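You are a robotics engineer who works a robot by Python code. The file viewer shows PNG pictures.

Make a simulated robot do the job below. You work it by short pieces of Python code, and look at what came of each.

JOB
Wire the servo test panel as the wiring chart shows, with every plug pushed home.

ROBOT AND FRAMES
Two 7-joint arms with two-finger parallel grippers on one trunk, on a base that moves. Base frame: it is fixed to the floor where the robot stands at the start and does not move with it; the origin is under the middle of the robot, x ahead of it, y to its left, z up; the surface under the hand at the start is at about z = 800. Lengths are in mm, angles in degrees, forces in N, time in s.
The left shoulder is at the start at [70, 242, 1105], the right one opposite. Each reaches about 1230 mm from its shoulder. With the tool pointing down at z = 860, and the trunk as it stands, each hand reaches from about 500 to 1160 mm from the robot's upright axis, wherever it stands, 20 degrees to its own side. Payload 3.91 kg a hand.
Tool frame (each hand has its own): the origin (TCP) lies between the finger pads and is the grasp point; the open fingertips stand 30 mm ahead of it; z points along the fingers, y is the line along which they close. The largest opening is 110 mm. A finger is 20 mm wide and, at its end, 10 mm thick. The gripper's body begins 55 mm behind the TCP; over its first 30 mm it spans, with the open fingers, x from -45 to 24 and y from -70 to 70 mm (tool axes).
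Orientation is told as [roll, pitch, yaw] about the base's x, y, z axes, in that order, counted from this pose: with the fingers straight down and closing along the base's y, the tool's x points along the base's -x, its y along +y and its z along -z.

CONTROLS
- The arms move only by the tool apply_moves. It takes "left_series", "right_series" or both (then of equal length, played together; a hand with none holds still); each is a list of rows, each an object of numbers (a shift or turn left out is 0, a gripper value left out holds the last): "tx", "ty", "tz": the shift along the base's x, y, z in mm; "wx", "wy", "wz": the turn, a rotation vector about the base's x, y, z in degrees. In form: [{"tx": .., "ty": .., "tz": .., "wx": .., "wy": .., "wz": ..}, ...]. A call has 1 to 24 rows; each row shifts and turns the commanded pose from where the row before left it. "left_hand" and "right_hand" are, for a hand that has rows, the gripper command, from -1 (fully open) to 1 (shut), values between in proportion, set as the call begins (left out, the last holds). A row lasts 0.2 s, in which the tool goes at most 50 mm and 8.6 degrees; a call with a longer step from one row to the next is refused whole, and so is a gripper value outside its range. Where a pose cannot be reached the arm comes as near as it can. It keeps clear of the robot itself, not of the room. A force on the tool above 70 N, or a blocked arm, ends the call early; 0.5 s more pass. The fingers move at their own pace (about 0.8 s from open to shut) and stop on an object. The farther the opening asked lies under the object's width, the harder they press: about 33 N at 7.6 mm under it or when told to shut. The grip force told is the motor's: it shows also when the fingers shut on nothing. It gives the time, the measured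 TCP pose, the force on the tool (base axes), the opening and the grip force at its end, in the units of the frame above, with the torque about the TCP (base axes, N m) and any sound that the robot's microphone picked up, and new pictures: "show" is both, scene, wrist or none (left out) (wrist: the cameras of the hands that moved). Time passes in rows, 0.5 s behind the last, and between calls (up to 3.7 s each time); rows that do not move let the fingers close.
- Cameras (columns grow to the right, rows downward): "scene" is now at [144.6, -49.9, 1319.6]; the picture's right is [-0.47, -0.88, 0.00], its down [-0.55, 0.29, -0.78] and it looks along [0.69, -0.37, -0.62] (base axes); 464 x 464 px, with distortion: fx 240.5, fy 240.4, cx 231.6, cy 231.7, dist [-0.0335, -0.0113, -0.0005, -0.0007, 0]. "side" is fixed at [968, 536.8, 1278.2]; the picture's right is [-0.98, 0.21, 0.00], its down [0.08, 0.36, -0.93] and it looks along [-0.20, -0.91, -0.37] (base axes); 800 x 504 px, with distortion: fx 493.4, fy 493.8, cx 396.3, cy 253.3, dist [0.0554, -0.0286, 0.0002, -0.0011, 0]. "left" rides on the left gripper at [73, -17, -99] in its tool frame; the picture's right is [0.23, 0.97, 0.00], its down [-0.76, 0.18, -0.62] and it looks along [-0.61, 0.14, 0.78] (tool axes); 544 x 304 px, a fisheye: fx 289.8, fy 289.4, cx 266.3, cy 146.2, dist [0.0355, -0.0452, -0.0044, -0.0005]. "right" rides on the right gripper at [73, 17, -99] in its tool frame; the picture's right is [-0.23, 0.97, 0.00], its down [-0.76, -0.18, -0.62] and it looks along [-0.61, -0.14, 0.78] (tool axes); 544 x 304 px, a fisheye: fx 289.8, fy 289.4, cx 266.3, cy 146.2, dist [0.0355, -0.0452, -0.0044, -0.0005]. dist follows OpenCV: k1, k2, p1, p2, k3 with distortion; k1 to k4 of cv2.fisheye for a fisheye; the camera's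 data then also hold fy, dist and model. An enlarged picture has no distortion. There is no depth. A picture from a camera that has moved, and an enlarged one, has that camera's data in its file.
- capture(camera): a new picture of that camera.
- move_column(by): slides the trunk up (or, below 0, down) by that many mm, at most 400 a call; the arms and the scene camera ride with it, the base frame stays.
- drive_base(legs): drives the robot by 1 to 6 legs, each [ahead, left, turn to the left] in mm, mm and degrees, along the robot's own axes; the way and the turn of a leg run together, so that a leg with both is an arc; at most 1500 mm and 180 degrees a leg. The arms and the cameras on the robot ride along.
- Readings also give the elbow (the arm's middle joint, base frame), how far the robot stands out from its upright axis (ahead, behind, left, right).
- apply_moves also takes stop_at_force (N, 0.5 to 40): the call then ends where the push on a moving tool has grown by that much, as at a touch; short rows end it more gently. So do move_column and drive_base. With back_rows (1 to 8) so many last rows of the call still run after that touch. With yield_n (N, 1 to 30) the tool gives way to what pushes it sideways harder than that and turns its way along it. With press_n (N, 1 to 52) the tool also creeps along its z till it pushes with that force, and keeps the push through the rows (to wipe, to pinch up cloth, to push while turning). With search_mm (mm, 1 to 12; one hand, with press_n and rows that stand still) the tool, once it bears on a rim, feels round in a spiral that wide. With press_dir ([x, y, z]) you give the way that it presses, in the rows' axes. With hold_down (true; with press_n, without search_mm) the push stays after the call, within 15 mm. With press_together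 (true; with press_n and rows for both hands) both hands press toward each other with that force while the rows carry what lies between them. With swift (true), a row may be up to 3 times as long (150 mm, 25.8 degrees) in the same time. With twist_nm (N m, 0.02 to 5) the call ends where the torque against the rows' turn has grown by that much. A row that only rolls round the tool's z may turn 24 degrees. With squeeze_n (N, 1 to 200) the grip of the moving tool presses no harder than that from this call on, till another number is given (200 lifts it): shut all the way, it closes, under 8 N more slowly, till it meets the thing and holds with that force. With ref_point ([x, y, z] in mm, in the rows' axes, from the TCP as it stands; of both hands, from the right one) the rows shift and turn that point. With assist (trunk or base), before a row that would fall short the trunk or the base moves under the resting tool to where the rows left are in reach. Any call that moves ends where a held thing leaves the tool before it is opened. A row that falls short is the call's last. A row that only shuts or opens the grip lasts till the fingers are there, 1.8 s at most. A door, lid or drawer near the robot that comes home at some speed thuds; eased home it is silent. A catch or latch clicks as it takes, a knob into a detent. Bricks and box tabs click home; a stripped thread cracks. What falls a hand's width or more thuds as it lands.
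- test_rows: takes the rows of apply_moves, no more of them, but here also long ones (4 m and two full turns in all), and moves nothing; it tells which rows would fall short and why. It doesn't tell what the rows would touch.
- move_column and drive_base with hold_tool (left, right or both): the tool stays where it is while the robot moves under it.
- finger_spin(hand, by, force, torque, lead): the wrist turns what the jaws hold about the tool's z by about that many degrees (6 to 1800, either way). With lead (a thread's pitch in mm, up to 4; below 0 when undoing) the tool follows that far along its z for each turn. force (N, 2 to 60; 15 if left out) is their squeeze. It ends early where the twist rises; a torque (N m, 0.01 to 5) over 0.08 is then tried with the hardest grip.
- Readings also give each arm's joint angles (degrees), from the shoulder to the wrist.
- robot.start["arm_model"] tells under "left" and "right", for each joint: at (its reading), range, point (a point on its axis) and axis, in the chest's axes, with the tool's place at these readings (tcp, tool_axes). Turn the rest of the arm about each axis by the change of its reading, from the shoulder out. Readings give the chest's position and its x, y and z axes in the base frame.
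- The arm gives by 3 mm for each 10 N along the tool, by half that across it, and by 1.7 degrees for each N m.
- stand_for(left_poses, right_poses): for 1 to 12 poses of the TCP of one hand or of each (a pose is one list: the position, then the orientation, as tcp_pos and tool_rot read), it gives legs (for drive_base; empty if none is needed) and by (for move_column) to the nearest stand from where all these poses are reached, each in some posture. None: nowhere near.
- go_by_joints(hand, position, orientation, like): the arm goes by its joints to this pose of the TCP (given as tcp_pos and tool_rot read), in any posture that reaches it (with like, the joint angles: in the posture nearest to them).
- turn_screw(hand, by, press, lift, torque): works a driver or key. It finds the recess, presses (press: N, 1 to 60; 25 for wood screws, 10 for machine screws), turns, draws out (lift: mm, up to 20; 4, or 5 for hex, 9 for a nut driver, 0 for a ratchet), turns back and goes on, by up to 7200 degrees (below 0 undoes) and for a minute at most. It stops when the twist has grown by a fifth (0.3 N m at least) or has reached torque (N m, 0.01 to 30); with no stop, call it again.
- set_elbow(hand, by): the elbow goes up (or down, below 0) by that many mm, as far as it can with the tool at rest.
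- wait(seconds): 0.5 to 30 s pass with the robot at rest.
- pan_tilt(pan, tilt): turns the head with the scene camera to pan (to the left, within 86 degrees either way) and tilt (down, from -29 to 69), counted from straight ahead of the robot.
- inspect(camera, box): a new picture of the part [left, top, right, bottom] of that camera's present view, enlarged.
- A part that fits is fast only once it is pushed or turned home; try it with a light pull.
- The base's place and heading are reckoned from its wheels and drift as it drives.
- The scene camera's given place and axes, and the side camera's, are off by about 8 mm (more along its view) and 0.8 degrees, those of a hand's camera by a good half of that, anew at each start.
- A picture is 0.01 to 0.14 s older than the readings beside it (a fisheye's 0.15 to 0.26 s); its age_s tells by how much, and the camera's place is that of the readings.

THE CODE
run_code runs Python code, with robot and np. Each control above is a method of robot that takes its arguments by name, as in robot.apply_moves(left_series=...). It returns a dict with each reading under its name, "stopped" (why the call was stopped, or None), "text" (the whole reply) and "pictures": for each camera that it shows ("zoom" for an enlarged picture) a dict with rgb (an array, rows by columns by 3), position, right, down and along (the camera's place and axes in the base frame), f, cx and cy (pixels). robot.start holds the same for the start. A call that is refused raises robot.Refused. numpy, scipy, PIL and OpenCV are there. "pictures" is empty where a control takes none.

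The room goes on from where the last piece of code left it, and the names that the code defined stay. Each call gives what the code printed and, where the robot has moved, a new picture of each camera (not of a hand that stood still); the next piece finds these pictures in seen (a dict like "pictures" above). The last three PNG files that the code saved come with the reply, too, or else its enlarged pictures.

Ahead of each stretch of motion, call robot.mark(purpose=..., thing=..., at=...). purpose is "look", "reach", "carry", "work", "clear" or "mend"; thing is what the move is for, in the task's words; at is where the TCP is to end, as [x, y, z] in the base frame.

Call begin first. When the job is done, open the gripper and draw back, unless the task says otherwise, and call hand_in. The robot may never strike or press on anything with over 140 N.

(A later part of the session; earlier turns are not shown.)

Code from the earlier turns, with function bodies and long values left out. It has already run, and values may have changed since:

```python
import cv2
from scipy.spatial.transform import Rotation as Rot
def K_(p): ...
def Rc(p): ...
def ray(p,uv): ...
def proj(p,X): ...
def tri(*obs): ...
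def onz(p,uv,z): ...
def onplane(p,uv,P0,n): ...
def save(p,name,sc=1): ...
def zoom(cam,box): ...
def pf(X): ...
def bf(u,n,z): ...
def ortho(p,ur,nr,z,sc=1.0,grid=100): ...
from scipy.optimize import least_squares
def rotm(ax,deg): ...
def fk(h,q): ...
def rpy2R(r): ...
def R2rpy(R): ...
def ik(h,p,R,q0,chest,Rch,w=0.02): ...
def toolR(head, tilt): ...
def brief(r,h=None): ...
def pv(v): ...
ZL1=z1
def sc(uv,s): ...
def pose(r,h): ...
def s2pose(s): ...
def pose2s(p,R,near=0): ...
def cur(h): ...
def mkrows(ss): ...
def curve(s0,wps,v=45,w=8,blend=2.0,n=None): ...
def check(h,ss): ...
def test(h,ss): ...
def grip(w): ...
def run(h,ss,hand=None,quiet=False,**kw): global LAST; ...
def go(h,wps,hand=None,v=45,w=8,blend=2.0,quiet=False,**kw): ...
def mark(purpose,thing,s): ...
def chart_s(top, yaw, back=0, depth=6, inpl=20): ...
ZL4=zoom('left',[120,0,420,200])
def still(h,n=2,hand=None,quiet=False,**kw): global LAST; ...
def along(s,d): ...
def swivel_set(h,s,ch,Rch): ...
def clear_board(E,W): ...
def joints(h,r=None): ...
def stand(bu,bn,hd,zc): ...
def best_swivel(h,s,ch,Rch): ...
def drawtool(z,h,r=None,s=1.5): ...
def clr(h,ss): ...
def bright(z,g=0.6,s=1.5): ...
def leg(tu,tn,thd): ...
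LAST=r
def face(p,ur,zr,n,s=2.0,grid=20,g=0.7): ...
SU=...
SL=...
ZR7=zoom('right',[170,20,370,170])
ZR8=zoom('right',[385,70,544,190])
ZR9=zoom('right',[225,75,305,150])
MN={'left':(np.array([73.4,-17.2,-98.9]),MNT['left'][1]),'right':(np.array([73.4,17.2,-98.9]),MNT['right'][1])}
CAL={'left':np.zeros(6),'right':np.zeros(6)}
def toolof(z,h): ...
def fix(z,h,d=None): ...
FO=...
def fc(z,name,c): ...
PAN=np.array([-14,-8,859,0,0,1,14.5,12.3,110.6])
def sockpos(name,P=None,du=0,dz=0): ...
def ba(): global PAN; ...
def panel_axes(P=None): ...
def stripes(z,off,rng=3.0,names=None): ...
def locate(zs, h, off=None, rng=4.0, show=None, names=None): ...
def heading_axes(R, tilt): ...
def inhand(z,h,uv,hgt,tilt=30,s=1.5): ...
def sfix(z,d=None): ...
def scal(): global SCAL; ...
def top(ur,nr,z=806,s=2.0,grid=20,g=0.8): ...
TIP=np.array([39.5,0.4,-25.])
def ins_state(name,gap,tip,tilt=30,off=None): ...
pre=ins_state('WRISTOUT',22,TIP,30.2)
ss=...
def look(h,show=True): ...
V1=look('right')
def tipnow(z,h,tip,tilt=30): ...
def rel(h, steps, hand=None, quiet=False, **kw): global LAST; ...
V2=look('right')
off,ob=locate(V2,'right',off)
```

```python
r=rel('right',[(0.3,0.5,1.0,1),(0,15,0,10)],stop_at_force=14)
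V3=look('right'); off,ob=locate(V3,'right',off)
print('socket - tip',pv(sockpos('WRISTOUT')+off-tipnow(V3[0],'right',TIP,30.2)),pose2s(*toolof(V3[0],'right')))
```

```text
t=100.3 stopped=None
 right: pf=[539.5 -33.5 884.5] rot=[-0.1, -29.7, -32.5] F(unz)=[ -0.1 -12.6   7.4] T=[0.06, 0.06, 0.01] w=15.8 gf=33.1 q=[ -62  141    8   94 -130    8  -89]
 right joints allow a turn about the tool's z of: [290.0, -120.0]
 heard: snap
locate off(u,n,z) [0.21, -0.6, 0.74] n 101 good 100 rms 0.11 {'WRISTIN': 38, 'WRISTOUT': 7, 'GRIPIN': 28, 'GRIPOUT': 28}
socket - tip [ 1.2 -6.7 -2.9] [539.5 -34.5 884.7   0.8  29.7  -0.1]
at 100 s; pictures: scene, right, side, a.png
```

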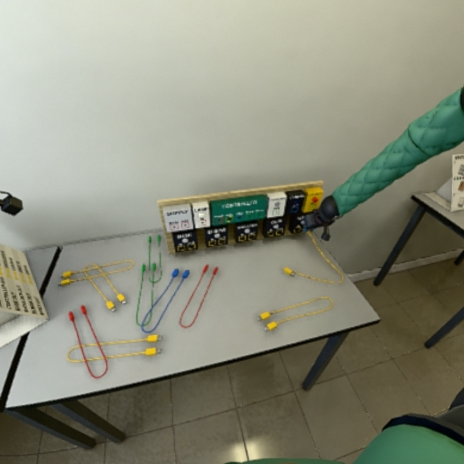

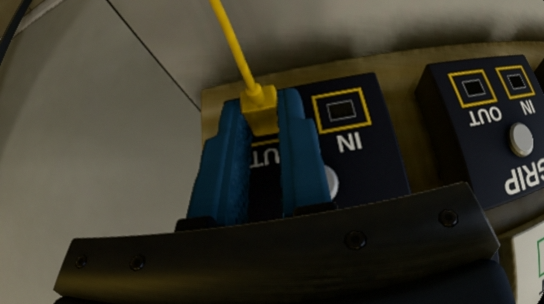

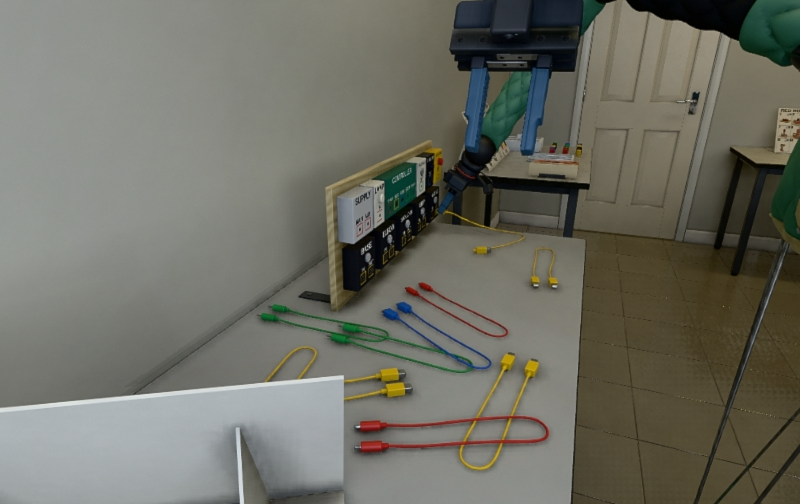

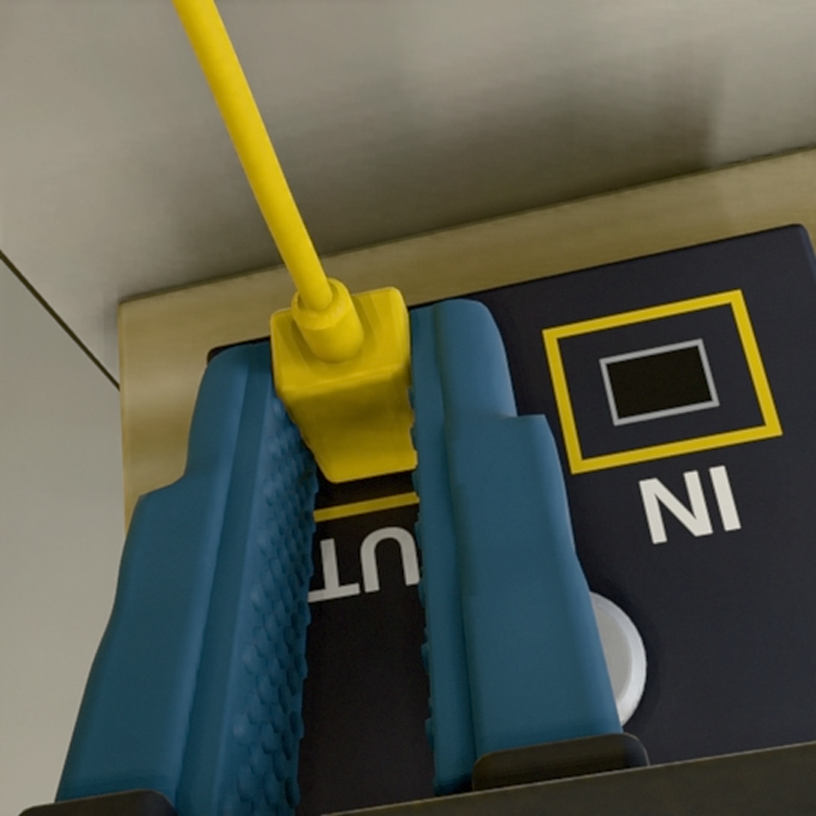

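```python
r=rel('right',[(0,-5.5,1.0,2),(0,0,0,2)])
V4=look('right',False); off,ob=locate(V4,'right',off)
print('socket - tip',pv(sockpos('WRISTOUT')+off-tipnow(V4[0],'right',TIP,30.2)),pose2s(*toolof(V4[0],'right')))
save(bright(zoom('right',[225,90,305,170]),0.55),'a.png')
save(zoom('side',[425,190,475,230]),'b.png')
```

```text
t=101.2 stopped=None
 right: pf=[539.3 -33.7 884.4] rot=[-0.3, -29.9, -32.4] F(unz)=[3.  0.4 1. ] T=[-0.06, 0.05, -0.06] w=15.8 gf=33.2 q=[ -62  140    8   95 -131   10  -89]
 left_mean force: [-0.05, -0.09, 0.42]
 right_mean force: [-1.7, -2.19, 2.05]
 right joints allow a turn about the tool's z of: [290.0, -120.0]
locate off(u,n,z) [1.59, 0.81, -0.18] n 101 good 99 rms 0.09 {'WRISTIN': 38, 'WRISTOUT': 7, 'GRIPIN': 28, 'GRIPOUT': 28}
socket - tip [ 1.2 -6.6 -3.1] [540.7 -33.2 883.9   0.8  29.8  -0.3]
at 101 s; pictures: scene, side, a.png, b.png
```

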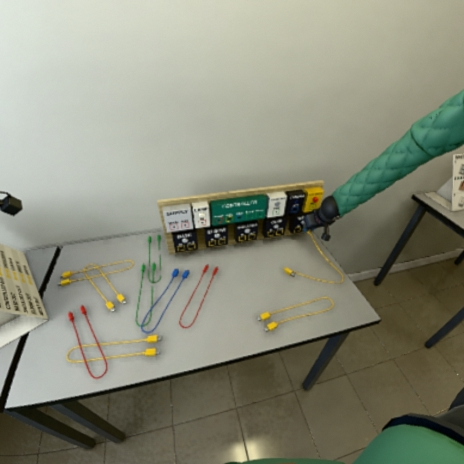

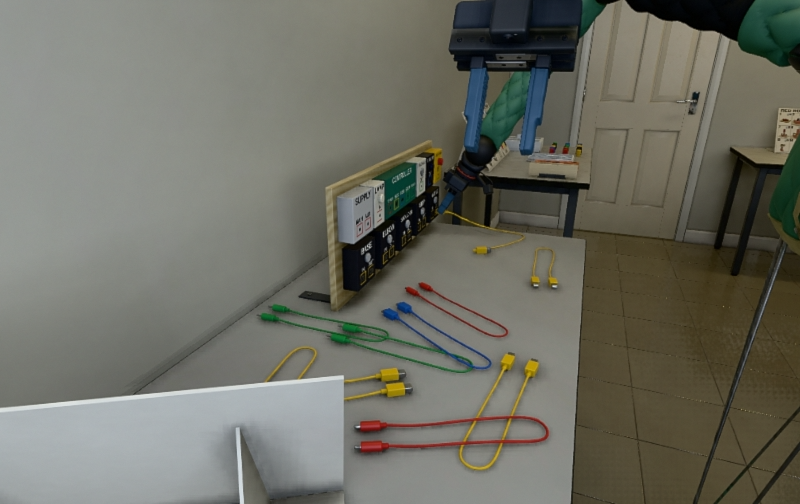

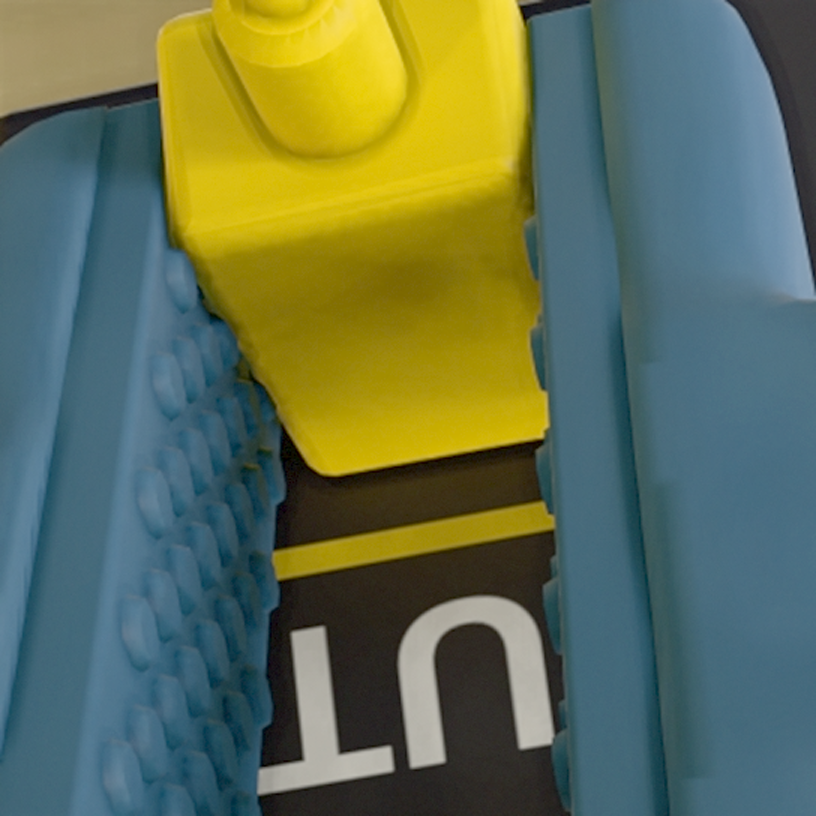

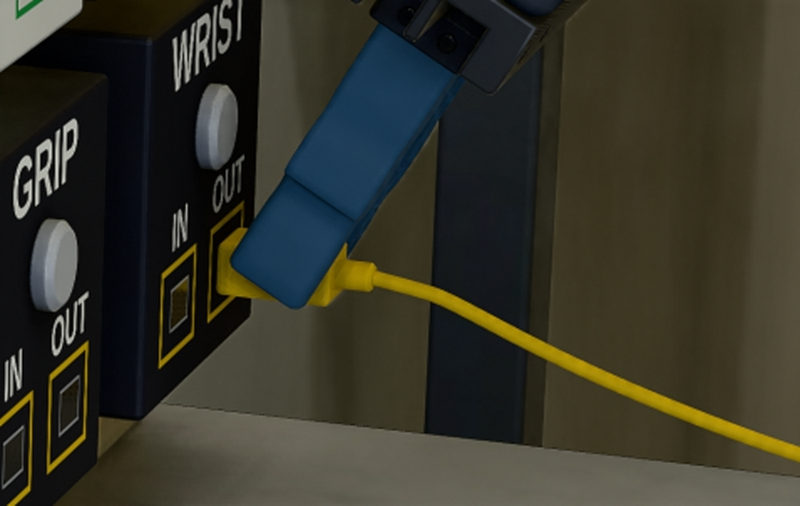

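```python
r=rel('right',[(0.8,-1.5,0.5,1),(0,0,0,2)])
V5=look('right',False); off5,ob=locate(V5,'right',off); print('socket - tip',pv(sockpos('WRISTOUT')+off5-tipnow(V5[0],'right',TIP,30.2)))
```

```text
t=101.9 stopped=None
 right: pf=[539.7 -33.8 884.3] rot=[-0.2, -30.1, -32.3] F(unz)=[-1.1  5.3  0. ] T=[-0.05, -0.08, 0.0] w=15.8 gf=33.0 q=[ -62  140    9   95 -132   10  -89]
 left_mean force: [0.24, 0.2, -0.3]
 right_mean force: [4.6, -1.96, 0.45]
 right joints allow a turn about the tool's z of: [290.0, -120.0]
locate off(u,n,z) [1.17, -0.76, 0.12] n 101 good 99 rms 0.10 {'WRISTIN': 38, 'WRISTOUT': 7, 'GRIPIN': 28, 'GRIPOUT': 28}
socket - tip [ 1.1 -6.4 -3.1]
at 102 s; pictures: scene, side, 157_zoom.png, 158_zoom.png, 159_zoom.png
```

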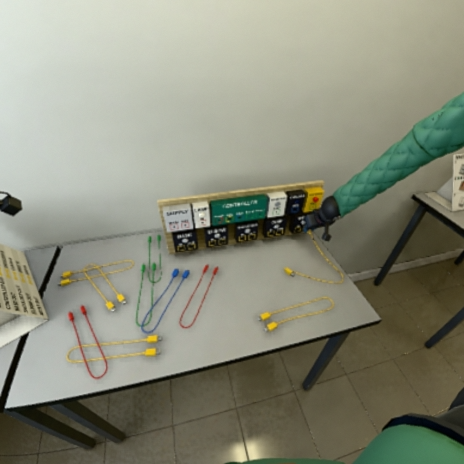

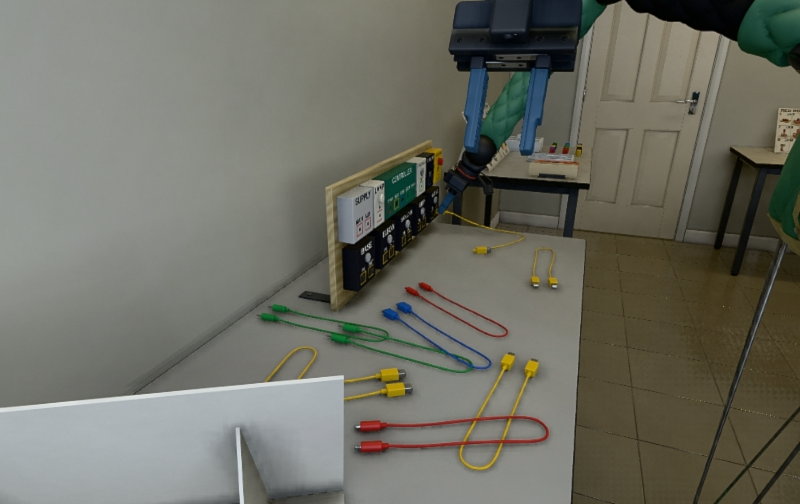

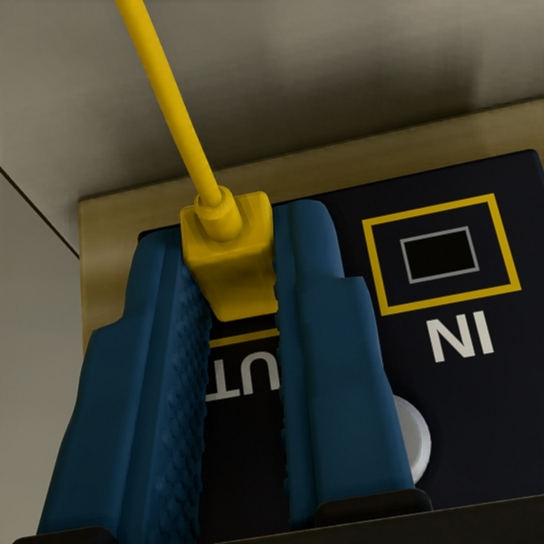

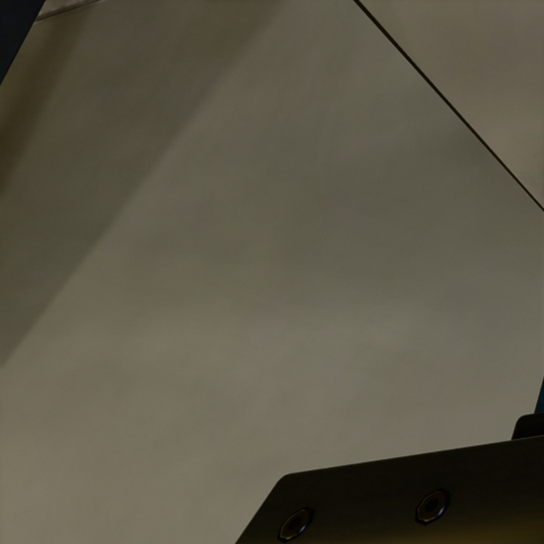

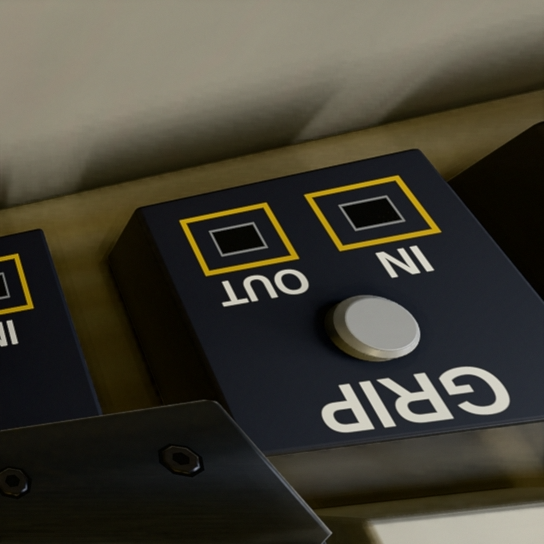

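```python
s=cur('right'); RP=np.array([560,-400,1200,-50,35,0.])
mark('clear','yellow cable, plug in WRIST OUT',RP)
r=still('right',1,hand=grip(30),quiet=True)
wp=[np.r_[along(s,-45)+np.array([0,-5,0,0,0,0]),20],np.array([560,-200,1050,-15,32,0]),RP]
ss=curve(s,wp,v=45); check('right',ss); r=run('right',ss)
q,e1,e2=ik('right',*s2pose(RP),[100,75,-95,115,-100,90,-70],np.array(LAST['chest position']),np.array(LAST['chest axes']).T); print(q,e1,e2)
```

```text
ik worst 3.3 min [ -63  130  -25   93 -131    8  -90] max [   5  141    9  143 -114   49  -65] elbow end [ 626. -800. 1700.]
t=106.8 stopped=None
 right: pf=[ 561.1 -399.9 1198.9] rot=[0.3, -35.0, -83.2] F(unz)=[-0.8  0.5 -0.6] T=[-0.02, -0.01, 0.03] w=29.7 gf=0.1 q=[  10  133  -26  144 -114   55  -70]
 right joints allow a turn about the tool's z of: [250.0, -110.0]
[ 104.   100.   -95.4  143.  -119.7   97.7  -91.1] 0.027926048066681718 0.002582620569963706
at 107 s; pictures: scene, right, side
```

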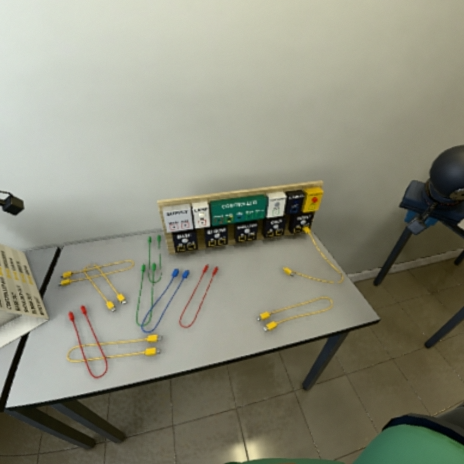

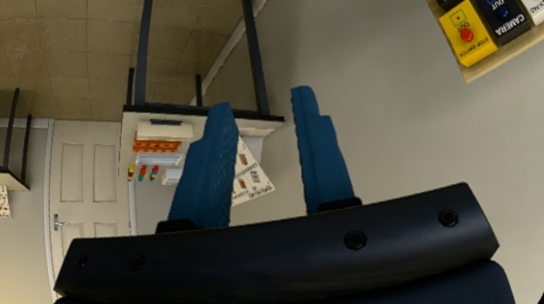

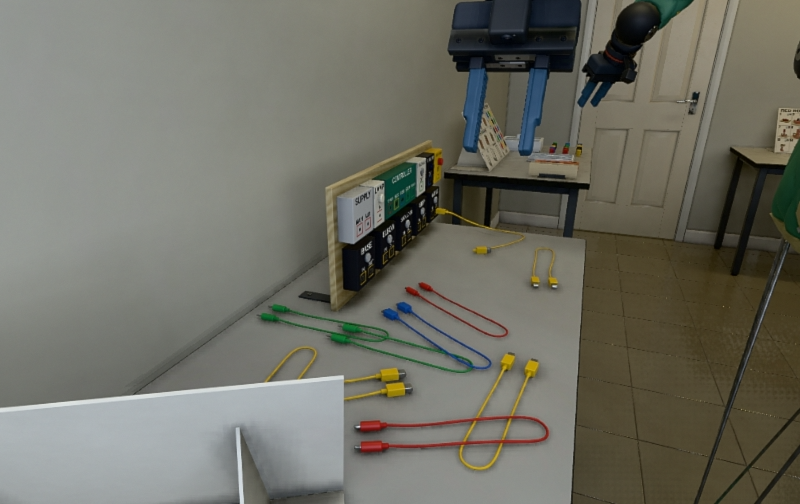

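```python
print(LAST['right_elbow'])
r=robot.set_elbow(hand='right',by=-float(LAST['right_elbow'][2]-1290)); LAST=r; brief(r,'right'); print(pf(r['right_elbow']))
VIEWS=[]
def addview(zs,h,off=None):
    o_,ob=locate(zs,h,off)
    if ob is None: return o_
    zf=[fix(z,h) for z in zs]; it=[]
    for z,o in ob:
        i=[k for k in range(len(zs)) if zf[k]['rgb'] is z['rgb']][0]
        c=sockpos(o[0]); eu,en,ez=panel_axes(); it.append((i,o[0],int(abs(o[1]@ez)>0.5),(o[2]-c)@eu,(o[2]-c)@ez,o[3]))
    VIEWS.append((h,zs,it)); return o_
for V in([ZR7,ZR8],V1,V2,V4): addview(V,'right')
PADO=0.8; LAY={k:0. for k in list(SL)+list(SU)}; SEAT=[('WRISTOUT',np.array([539.7,-33.8,884.3]),25.0)]
def ba2():
    global PAN,PADO
    nv=len(VIEWS); pre_=[]
    for h,zs,it in VIEWS:
        D=np.array([toolof(zs[i],h)[1].T@ray(zs[i],uv)[1] for i,_,_,_,_,uv in it]); p,R=toolof(zs[0],h)
        a=np.array([(SL[n] if n in SL else SU[n]) for _,n,_,_,_,_ in it]); up=np.array([n in SU for _,n,_,_,_,_ in it])
        pre_.append((h,p,R,D,a,up,np.array([x[2] for x in it]),np.array([x[3] for x in it]),np.array([x[4] for x in it])))
    def res(x):
        P=x[12:21]; r=[]; pad=x[21]
        for i,h in enumerate(('left','right')):
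            d=x[6*i:6*i+6]; r+=list(d/[4,4,4,.5,.5,.5])
            for z,pt,uv in FO[h]:
                p,R=toolof(z,h); pt=np.array(pt,float); pt[1]+=np.sign(pt[1])*pad; r+=list((proj(fix(z,h,d),p+R@pt)-sc(uv,1.5))/z['f']*150/0.35)
        eu,en,ez=panel_axes(P); c0=sockpos('USB',P)-ez*P[8]
        for k,(h,p,R,D,a,up,isz,du,dz) in enumerate(pre_):
            d=x[0:6] if h=='left' else x[6:12]; nz=x[22+6*k:28+6*k]; r+=list(nz/[.6,.6,.6,.12,.12,.12])
            R2=Rot.from_rotvec(np.radians(nz[3:])).as_matrix()@R; o=p+nz[:3]+R2@(MN[h][0]+d[:3]); Dw=D@(R2@Rot.from_rotvec(np.radians(d[3:])).as_matrix()).T
            X=o+Dw*(((c0-o)@en)/(Dw@en))[:,None]-c0
            e=np.where(isz,X@ez-up*P[8]-dz*P[7],X@eu-(a-247)*P[5]-du*P[6]); r+=list(e/0.3)
        r+=[P[3]/0.7,P[4]/0.2,(P[5]-1.005)/0.006,(P[6]-1)/.03,(P[7]-1)/.03,(P[8]-111)/1,(pad-0.5)/0.7]
        for n,tcp,dz in SEAT: r.append((sockpos(n,P)[2]-(tcp[2]-dz))/0.5)
        return np.array(r)
    P0=PAN.copy(); P0[6:8]=1
    o=least_squares(res,np.r_[CAL['left'],CAL['right'],P0,PADO,np.zeros(6*nv)],x_scale='jac'); x=o.x
    CAL['left'],CAL['right'],PAN,PADO=x[:6],x[6:12],x[12:21],x[21]
    sd_=np.sqrt(np.diag(np.linalg.pinv(o.jac.T@o.jac)))
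    with np.printoptions(precision=3): print('L',CAL['left'],'R',CAL['right'],'\nPAN',PAN,'pad',PADO,'\nsd',sd_[:22],'rms',np.sqrt(np.mean(o.fun**2)))
ba2()
for k,uv,hg in[('rbL',(160,207),0),('rbR',(505,136),0),('rtL',(176,430),12),('rtR',(531,354),12),('ftL',(318,652),12),('tipL',(394,686),10),('finger',(527,203),0)]:
    print(k,inhand(ZR9,'right',uv,-31+hg,30.2))
for V in(V1,V2,V4):
    off,ob=locate(V,'right'); print('socket - tip',pv(sockpos('WRISTOUT')+off-tipnow(V[0],'right',TIP,30.2)))
```

```text
[-219.4, -498.9, 1662.6]
t=112.2 stopped=None
 right: pf=[ 561.2 -400.2 1201.7] rot=[0.3, -35.0, -83.2] F(unz)=[0.8 0.6 0.6] T=[0.07, -0.04, 0.0] w=29.7 gf=0.1 q=[  96  101  -86  144 -118   97  -90]
[ 793.3 -861.7 1299. ]
locate off(u,n,z) [0.09, 0.08, -0.13] n 136 good 130 rms 0.11 {'WRISTIN': 23, 'WRISTOUT': 11, 'SHOULDERIN': 6, 'SHOULDEROUT': 28, 'GRIPIN': 28, 'GRIPOUT': 28, 'TOUCH': 7, 'TOUCHPAD': 5}
locate off(u,n,z) [0.8, 0.29, 0.88] n 109 good 109 rms 0.09 {'WRISTIN': 38, 'WRISTOUT': 10, 'SHOULDEROUT': 5, 'GRIPIN': 28, 'GRIPOUT': 28}
locate off(u,n,z) [1.51, 0.02, 0.77] n 98 good 98 rms 0.12 {'WRISTIN': 38, 'WRISTOUT': 4, 'GRIPIN': 28, 'GRIPOUT': 28}
locate off(u,n,z) [1.59, 0.81, -0.18] n 101 good 99 rms 0.09 {'WRISTIN': 38, 'WRISTOUT': 7, 'GRIPIN': 28, 'GRIPOUT': 28}
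L [0. 0. 0. 0. 0. 0.] R [ 3.22   2.777  1.985  0.019 -0.161  0.443] 
PAN [-13.35   -7.957 858.994   0.378   0.068   1.005   1.004   0.997 110.836] pad 1.2478413456954778 
sd [4.    4.    4.    0.5   0.5   0.5   0.656 0.759 1.09  0.23  0.249 0.247 1.149 1.583 0.901 0.289 0.171 0.004 0.005 0.005 0.48  0.178] rms 0.1989373048282763
rbL [  0.1  -7.8 -31. ]
rbR [  0.5   9.  -31. ]
rtL [  0.1  -8.1 -19. ]
rtR [ -0.    8.7 -19. ]
ftL [ 27.8  -8.1 -19. ]
tipL [ 39.1  -6.  -21. ]
finger [  6.6   9.  -31. ]
locate off(u,n,z) [-0.02, -0.03, 0.56] n 109 good 109 rms 0.06 {'WRISTIN': 38, 'WRISTOUT': 10, 'SHOULDEROUT': 5, 'GRIPIN': 28, 'GRIPOUT': 28}
socket - tip [-1.  17.1  4.8]
locate off(u,n,z) [0.44, -0.44, 0.49] n 98 good 98 rms 0.08 {'WRISTIN': 38, 'WRISTOUT': 4, 'GRIPIN': 28, 'GRIPOUT': 28}
socket - tip [ 0.5 -1.8  0.6]
locate off(u,n,z) [0.4, 0.31, -0.38] n 101 good 100 rms 0.07 {'WRISTIN': 38, 'WRISTOUT': 7, 'GRIPIN': 28, 'GRIPOUT': 28}
socket - tip [  0.5 -12.1   0.3]
at 112 s; pictures: scene, side
```

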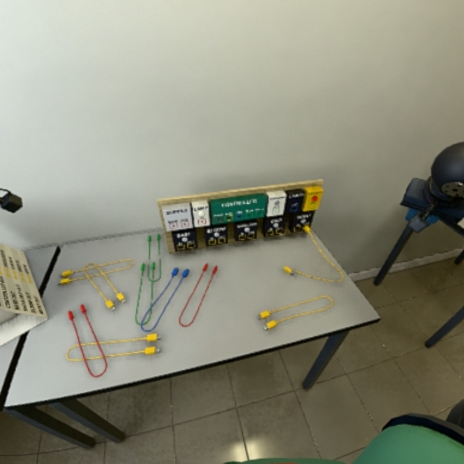

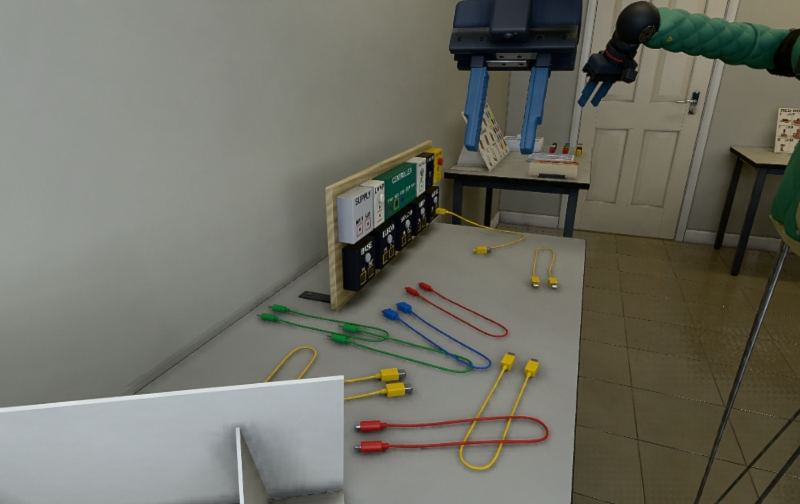

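```python
scal()
ZL6=zoom('left',[180,50,350,170]); save(bright(ZL6,0.5),'a.png')
save(np.hstack([bright(zoom('scene',[274,256,304,286]),0.8,1),cv2.resize(bright(zoom('side',[462,232,502,260]),0.8,1),(734,464))]),'b.png')
save(top((330,500),(-290,-120),804,5,10),'c.png')
```

```text
[-5.19, 1.29, -12.48, 0.33, -0.3, -0.49] 0.43156854310475323
at 112 s; pictures: a.png, b.png, c.png
```

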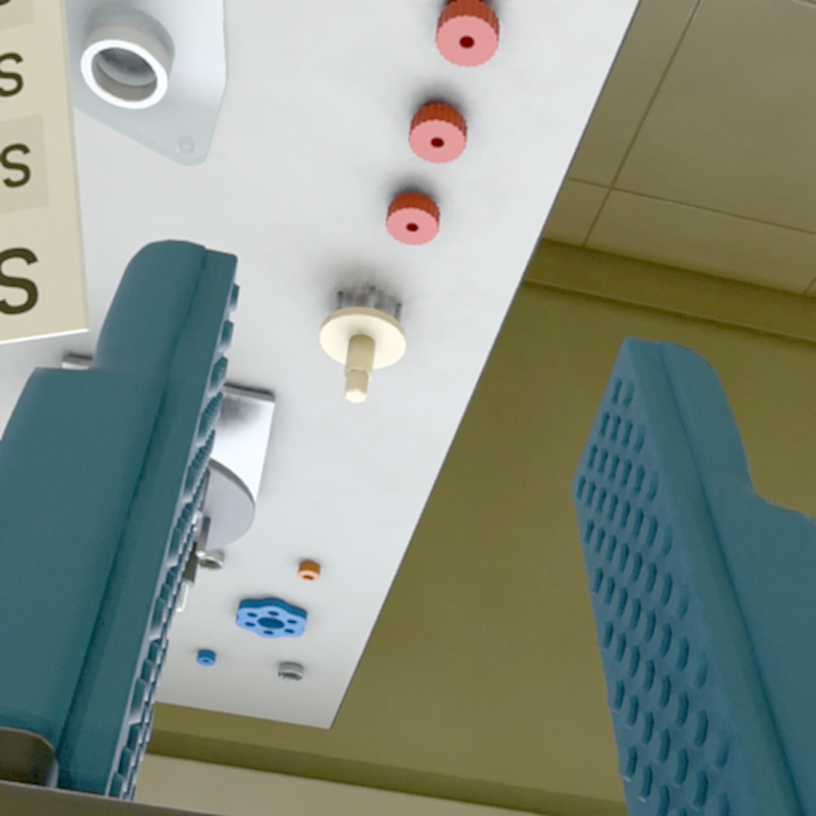

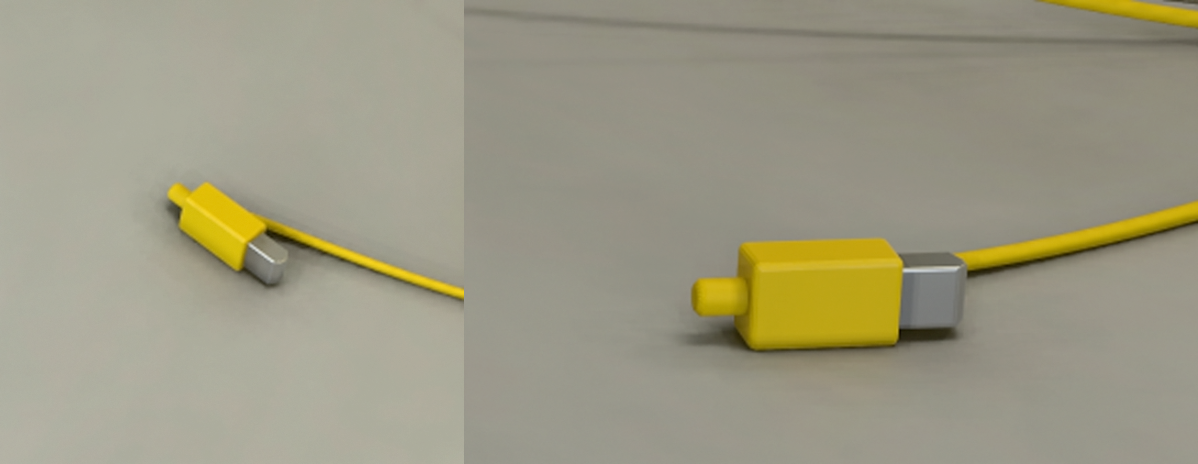

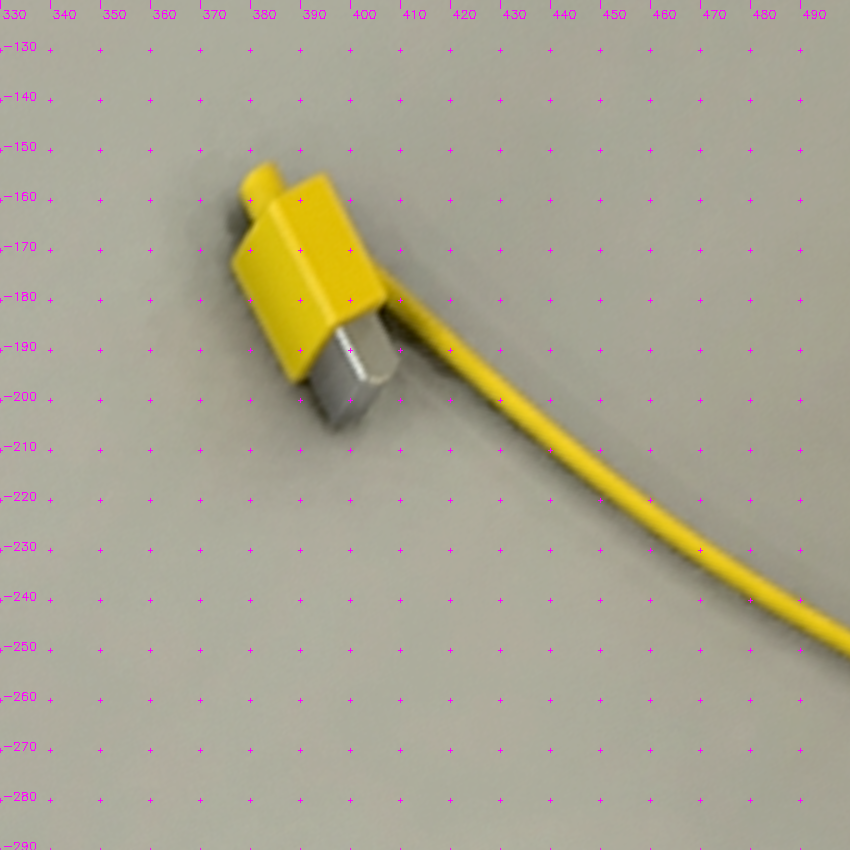

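```python
FO['left']=[(ZL6,(10,-19.8,30),(237,256)),(ZL6,(10,19.8,30),(626,338)),(ZL6,(-10,19.8,30),(572,489)),(ZL4,(10,-24.8,30),(282,372)),(ZL4,(10,24.8,30),(523,424)),(ZL4,(-10,24.8,30),(495,498)),(ZL1,(10,-55.15,30),(569,505)),(ZL1,(-10,-55.15,30),(571,622))]
ba2()
def ft(s): return along(np.array(s[:6],float),-30)      # fingertip state -> TCP state
def curf(h): return along(cur(h),30)
def fcurve(h,wps,v=45,w=8,blend=2.0): return np.array([ft(s) for s in curve(curf(h),wps,v,w,blend)])
def fgo(h,wps,hand=None,v=45,w=7.8,blend=2.0,quiet=False,chk=False,**kw):
    ss=fcurve(h,wps,v,w,blend)
    if chk: check(h,ss)
    return run(h,ss,hand,quiet,**kw)
G=np.array([392.3,-187.5,809.5,205,0,0.])
wp=[np.array([150,-280,1050,160,10,0]),np.r_[G+np.array([0,0,120,0,0,0]),35],np.r_[G+np.array([0,0,50,0,0,0]),22]]
ss=fcurve('left',wp,44,7.8,3); print(len(ss)); check('left',ss); test('left',ss)
s2=np.array([ft(s) for s in curve(G,[np.array([365,-165,816,125,0,0]),np.array([345,-140,815,55,0,-30]),np.array([340,-138,814,50,0,-55])])]); check('left',np.vstack([ss,s2])); print(pf(s2pose(s2[-1])[0]-190*s2pose(s2[-1])[1][:,2]))
```

```text
L [-3.377  1.117  2.776  0.104 -0.053 -0.002] R [ 3.317  2.87   1.704  0.029 -0.142  0.466] 
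PAN [-13.467  -8.037 859.08    0.355   0.065   1.006   1.005   0.998 110.881] pad 1.3106103468546975 
sd [1.014 1.12  0.878 0.387 0.451 0.243 0.641 0.747 1.006 0.23  0.248 0.244 1.136 1.578 0.892 0.287 0.17  0.004 0.004 0.005 0.475 0.151] rms 0.20988161249007153
29
 ik worst 0.0 min [  87  -15 -114   68  -89   68  -29] max [ 117   69 -104  133  -73  112  108] elbow end [ -63. -288. 1263.]
 test: every row is in reach
 ik worst 55.2 min [  78  -16 -127   65 -163   42  -29] max [ 117   69 -104  133  -73  112  108] elbow end [-247. -274. 1178.]
[ 224.2 -276.1  940.2]
at 112 s; pictures: scene, side
```

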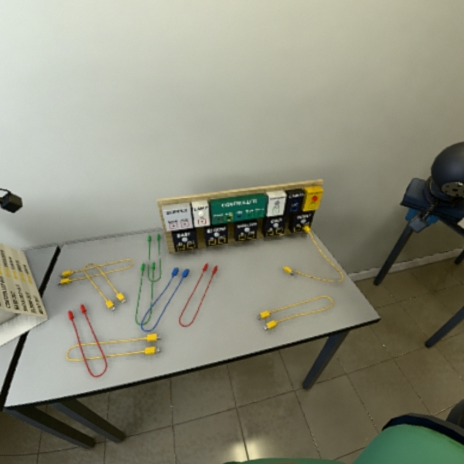

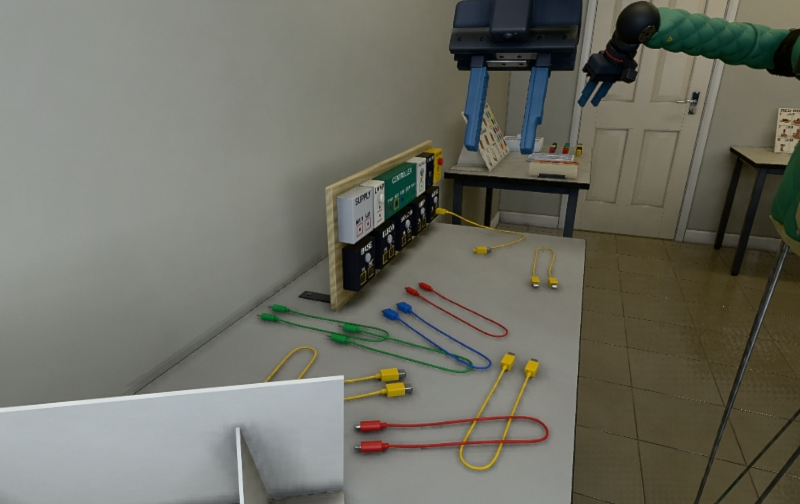

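```python
for hd,tl in[(70,0),(90,0),(100,0),(80,10)]:
    s2=np.array([ft(s) for s in curve(G,[np.array([360,-170,816,hd+40,0,0]),np.array([330,-165,815,hd,tl,-20]),np.array([325,-165,814,hd,tl,-52])])]); print(hd,tl); check('left',np.vstack([ss,s2])); test('left',np.vstack([ss,s2]))
```

```text
70 0
 ik worst 0.0 min [  83  -16 -130   65 -155   52  -29] max [ 117   69 -104  133  -73  112  108] elbow end [-115. -273. 1270.]
 test: every row is in reach
90 0
 ik worst 0.0 min [  83  -20 -136   65 -137   59  -29] max [ 117   69 -104  133  -73  112  108] elbow end [ -22. -301. 1308.]
 test: every row is in reach
100 0
 ik worst 0.0 min [  83  -21 -134   65 -131   63  -29] max [ 117   69 -104  133  -73  112  108] elbow end [ -13. -305. 1287.]
 test: every row is in reach
80 10
 ik worst 0.0 min [  83  -20 -137   65 -138   63  -29] max [ 117   69 -104  133  -73  112  108] elbow end [ -21. -302. 1314.]
 test: every row is in reach
at 112 s; pictures: scene, side
```

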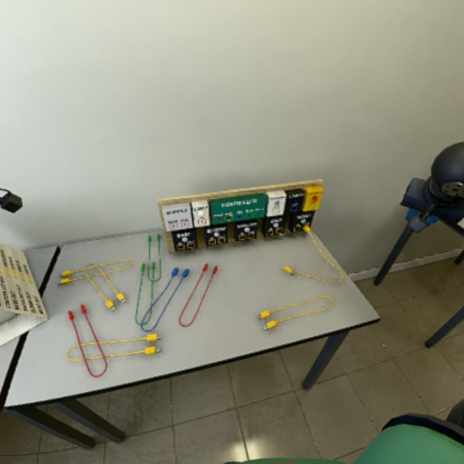

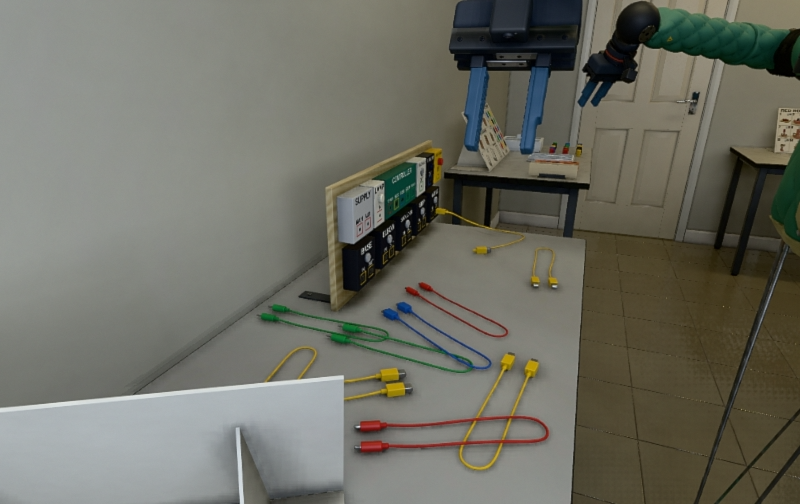

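```python
mark('mend','yellow cable, loose plug on its side',ft(G))
r=run('left',ss,hand=grip(28))
def wtop(h,c,z,half=35,s=11,box=[185,0,345,130],name='a.png',g=0.7):
    zz=fix(zoom(h,box),h); raw=zz['rgb']; zz['rgb']=(255*(np.array(raw)/255.)**g).astype(np.uint8)
    u0,n0=round(c[0]/5)*5,round(c[1]/5)*5
    save(ortho(zz,(u0-half,u0+half),(n0-half,n0+half),z,s,10),name); return zz
zz=wtop('left',G,816.8); save(zz,'b.png',1.5)
```

```text
t=119.3 stopped=None
 left: pf=[ 393.4 -188.1  887.8] rot=[-0.3, 0.1, 171.7] F(unz)=[-0.2 -0.6 -0.4] T=[0.01, -0.02, 0.0] w=28.1 gf=0.1 q=[  89  -14 -114   71  -84   67  109]
 left joints allow a turn about the tool's z of: [280.0, -60.0]
at 119 s; pictures: scene, left, side, a.png, b.png
```

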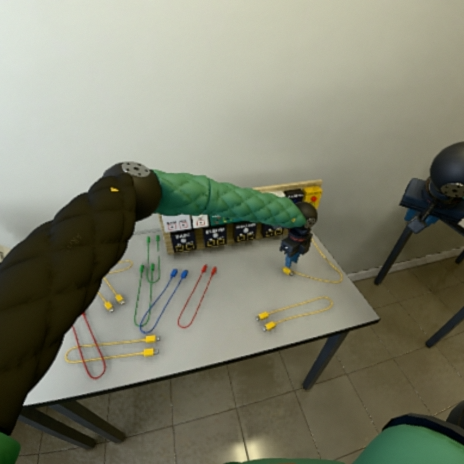

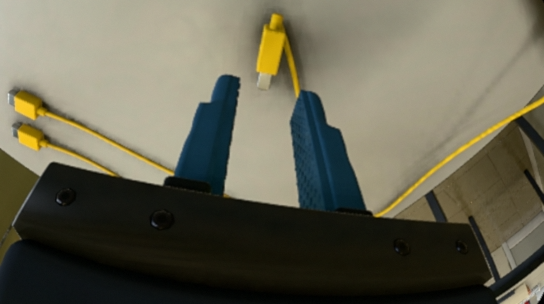

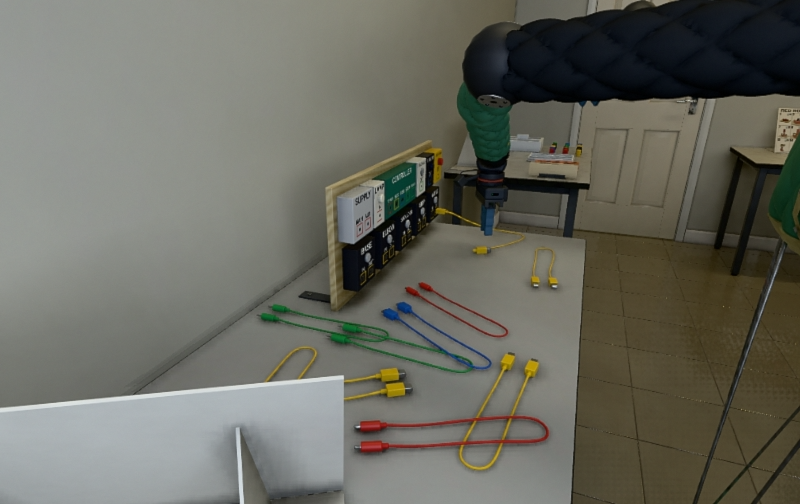

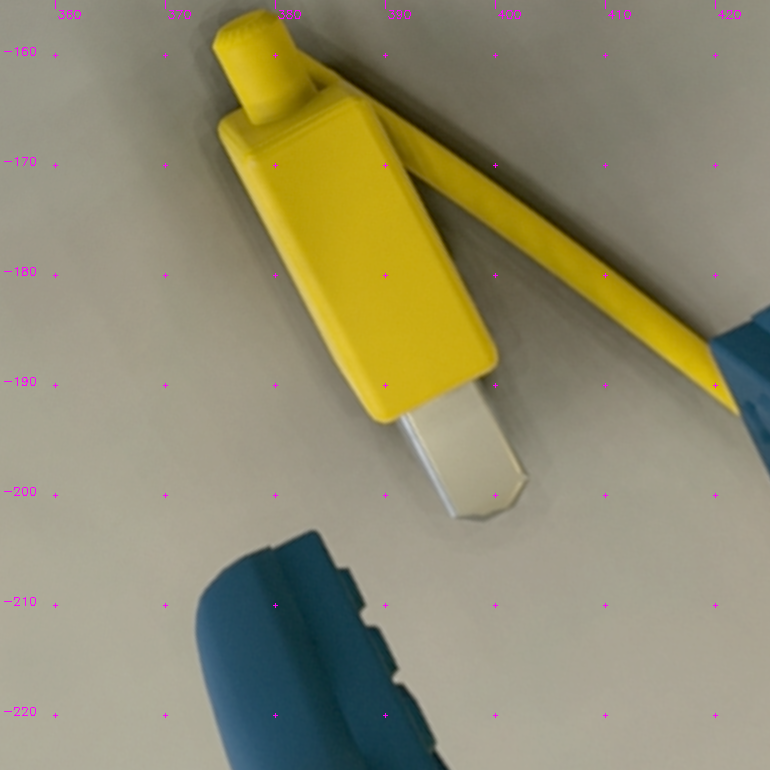

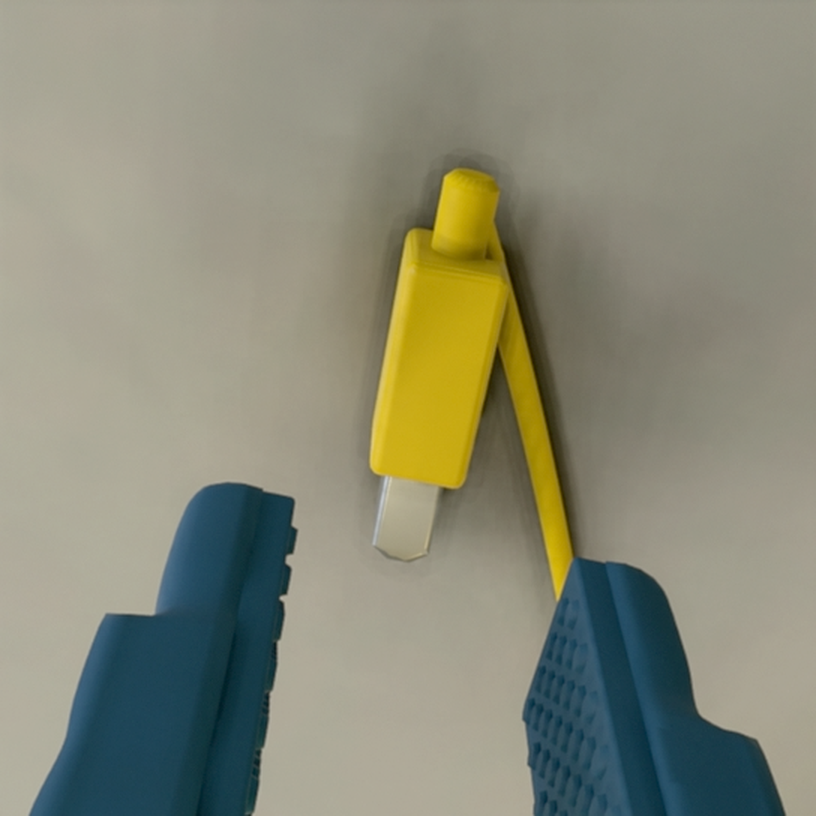

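```python
G=np.array([392.2,-185.6,809.0,205.7,0,0.])
r=fgo('left',[np.r_[G+np.array([0,0,12,0,0,0]),22],np.r_[G,8]],blend=1.5,quiet=True)
r=still('left',1,hand=1)
mark('mend','yellow cable, loose plug on its side',ft([325,-165,815,75,0,0]))
r=fgo('left',[np.r_[G+np.array([-3,0,6,-8,0,0]),10],np.array([362,-178,816,140,0,0]),np.array([325,-165,815,75,0,0])])
save(zoom('left',[185,0,345,130]),'a.png',1.5); save(zoom('side',[450,222,520,270]),'b.png')
```

```text
t=121.5 stopped=None
 left: pf=[ 390.8 -185.2  840. ] rot=[0.0, -0.3, 172.8] F(unz)=[-1.   0.3 -0.8] T=[-0.04, -0.02, 0.02] w=12.2 gf=33.2 q=[  85  -14 -116   68  -85   65  109]
 left_mean force: [0.35, 0.19, 0.33]
 right_mean force: [0.3, -0.45, 0.15]
 left joints allow a turn about the tool's z of: [280.0, -70.0]
t=125.6 stopped=None
 left: pf=[ 327.  -165.1  845.4] rot=[0.4, -0.1, 41.6] F(unz)=[0.7 0.1 0.4] T=[-0.01, -0.01, -0.02] w=12.2 gf=33.2 q=[  85   -7 -114   74  -88   66  -23]
 left joints allow a turn about the tool's z of: [140.0, -200.0]
at 126 s; pictures: scene, left, side, a.png, b.png
```

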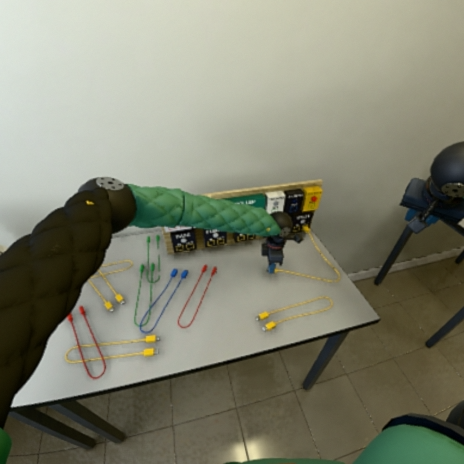

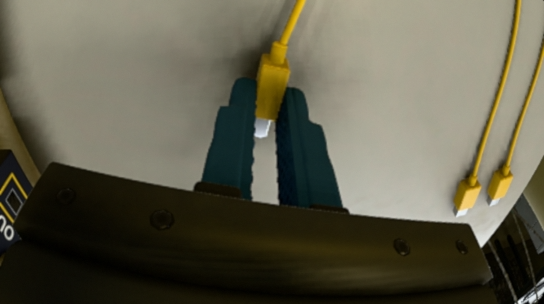

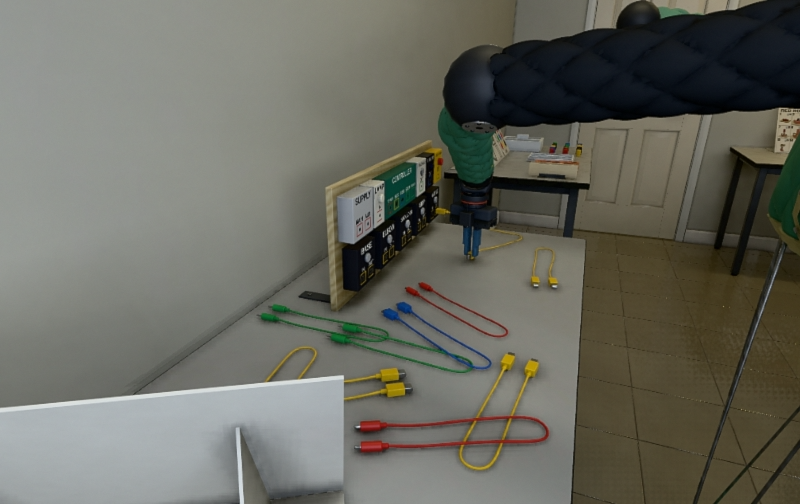

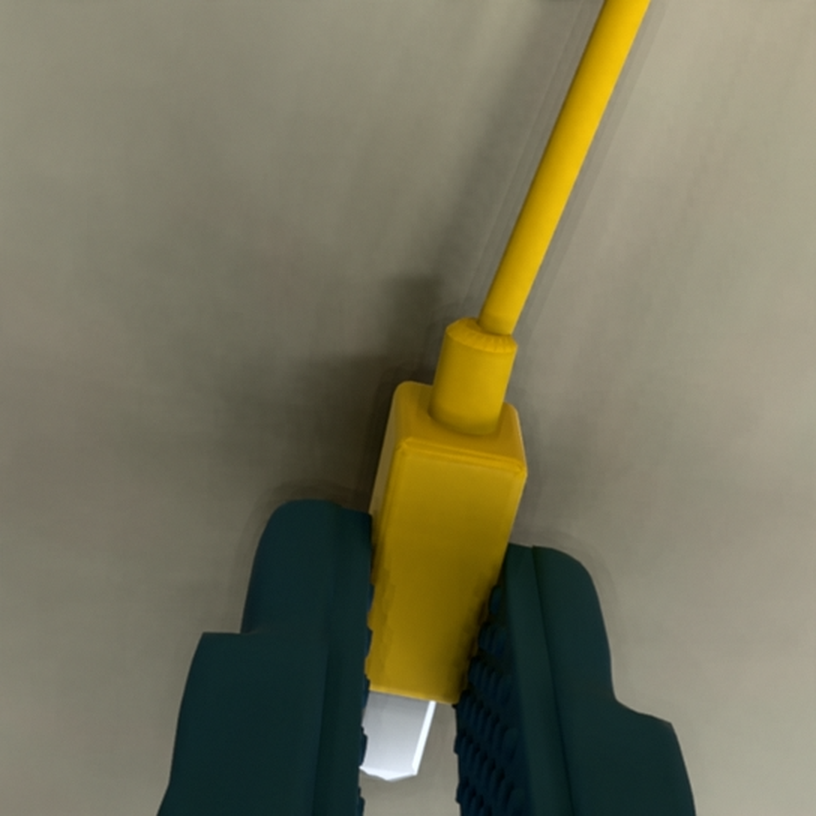

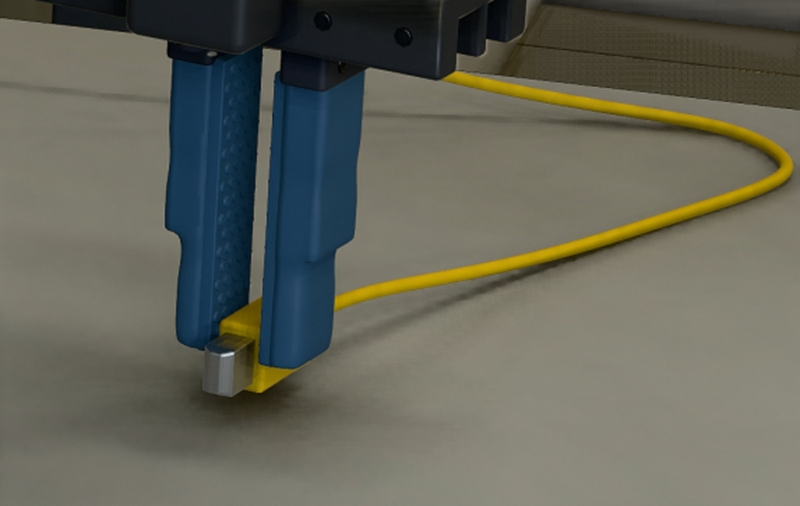

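```python
r=fgo('left',[np.array([325,-165,815.5,75,0,-41])],quiet=True)
r=rel('left',[(0,0,-6,4)],stop_at_force=2.5); print(curf('left'))
```

```text
t=129.0 stopped=stopped in row 4 (left hand): the force on the tool changed by as much as was asked; the commanded pose now lies on the row's line, as far along as the tool got
 left: pf=[ 318.3 -182.4  833.9] rot=[-41.1, 0.3, 41.4] F(unz)=[ 0.1  0.2 -0.4] T=[-0.01, 0.0, 0.04] w=12.2 gf=32.7 q=[  90   -8 -126   93 -141   61   24]
 left joints allow a turn about the tool's z of: [210.0, -180.0]
 stopped in row 4 (left hand): the force on the tool changed by as much as was asked; the commanded pose now lies on the row's line, as far along as the tool got
[ 323.6 -163.4  811.3   74.6   -0.3  -41.1]
at 129 s; pictures: scene, left, side
```

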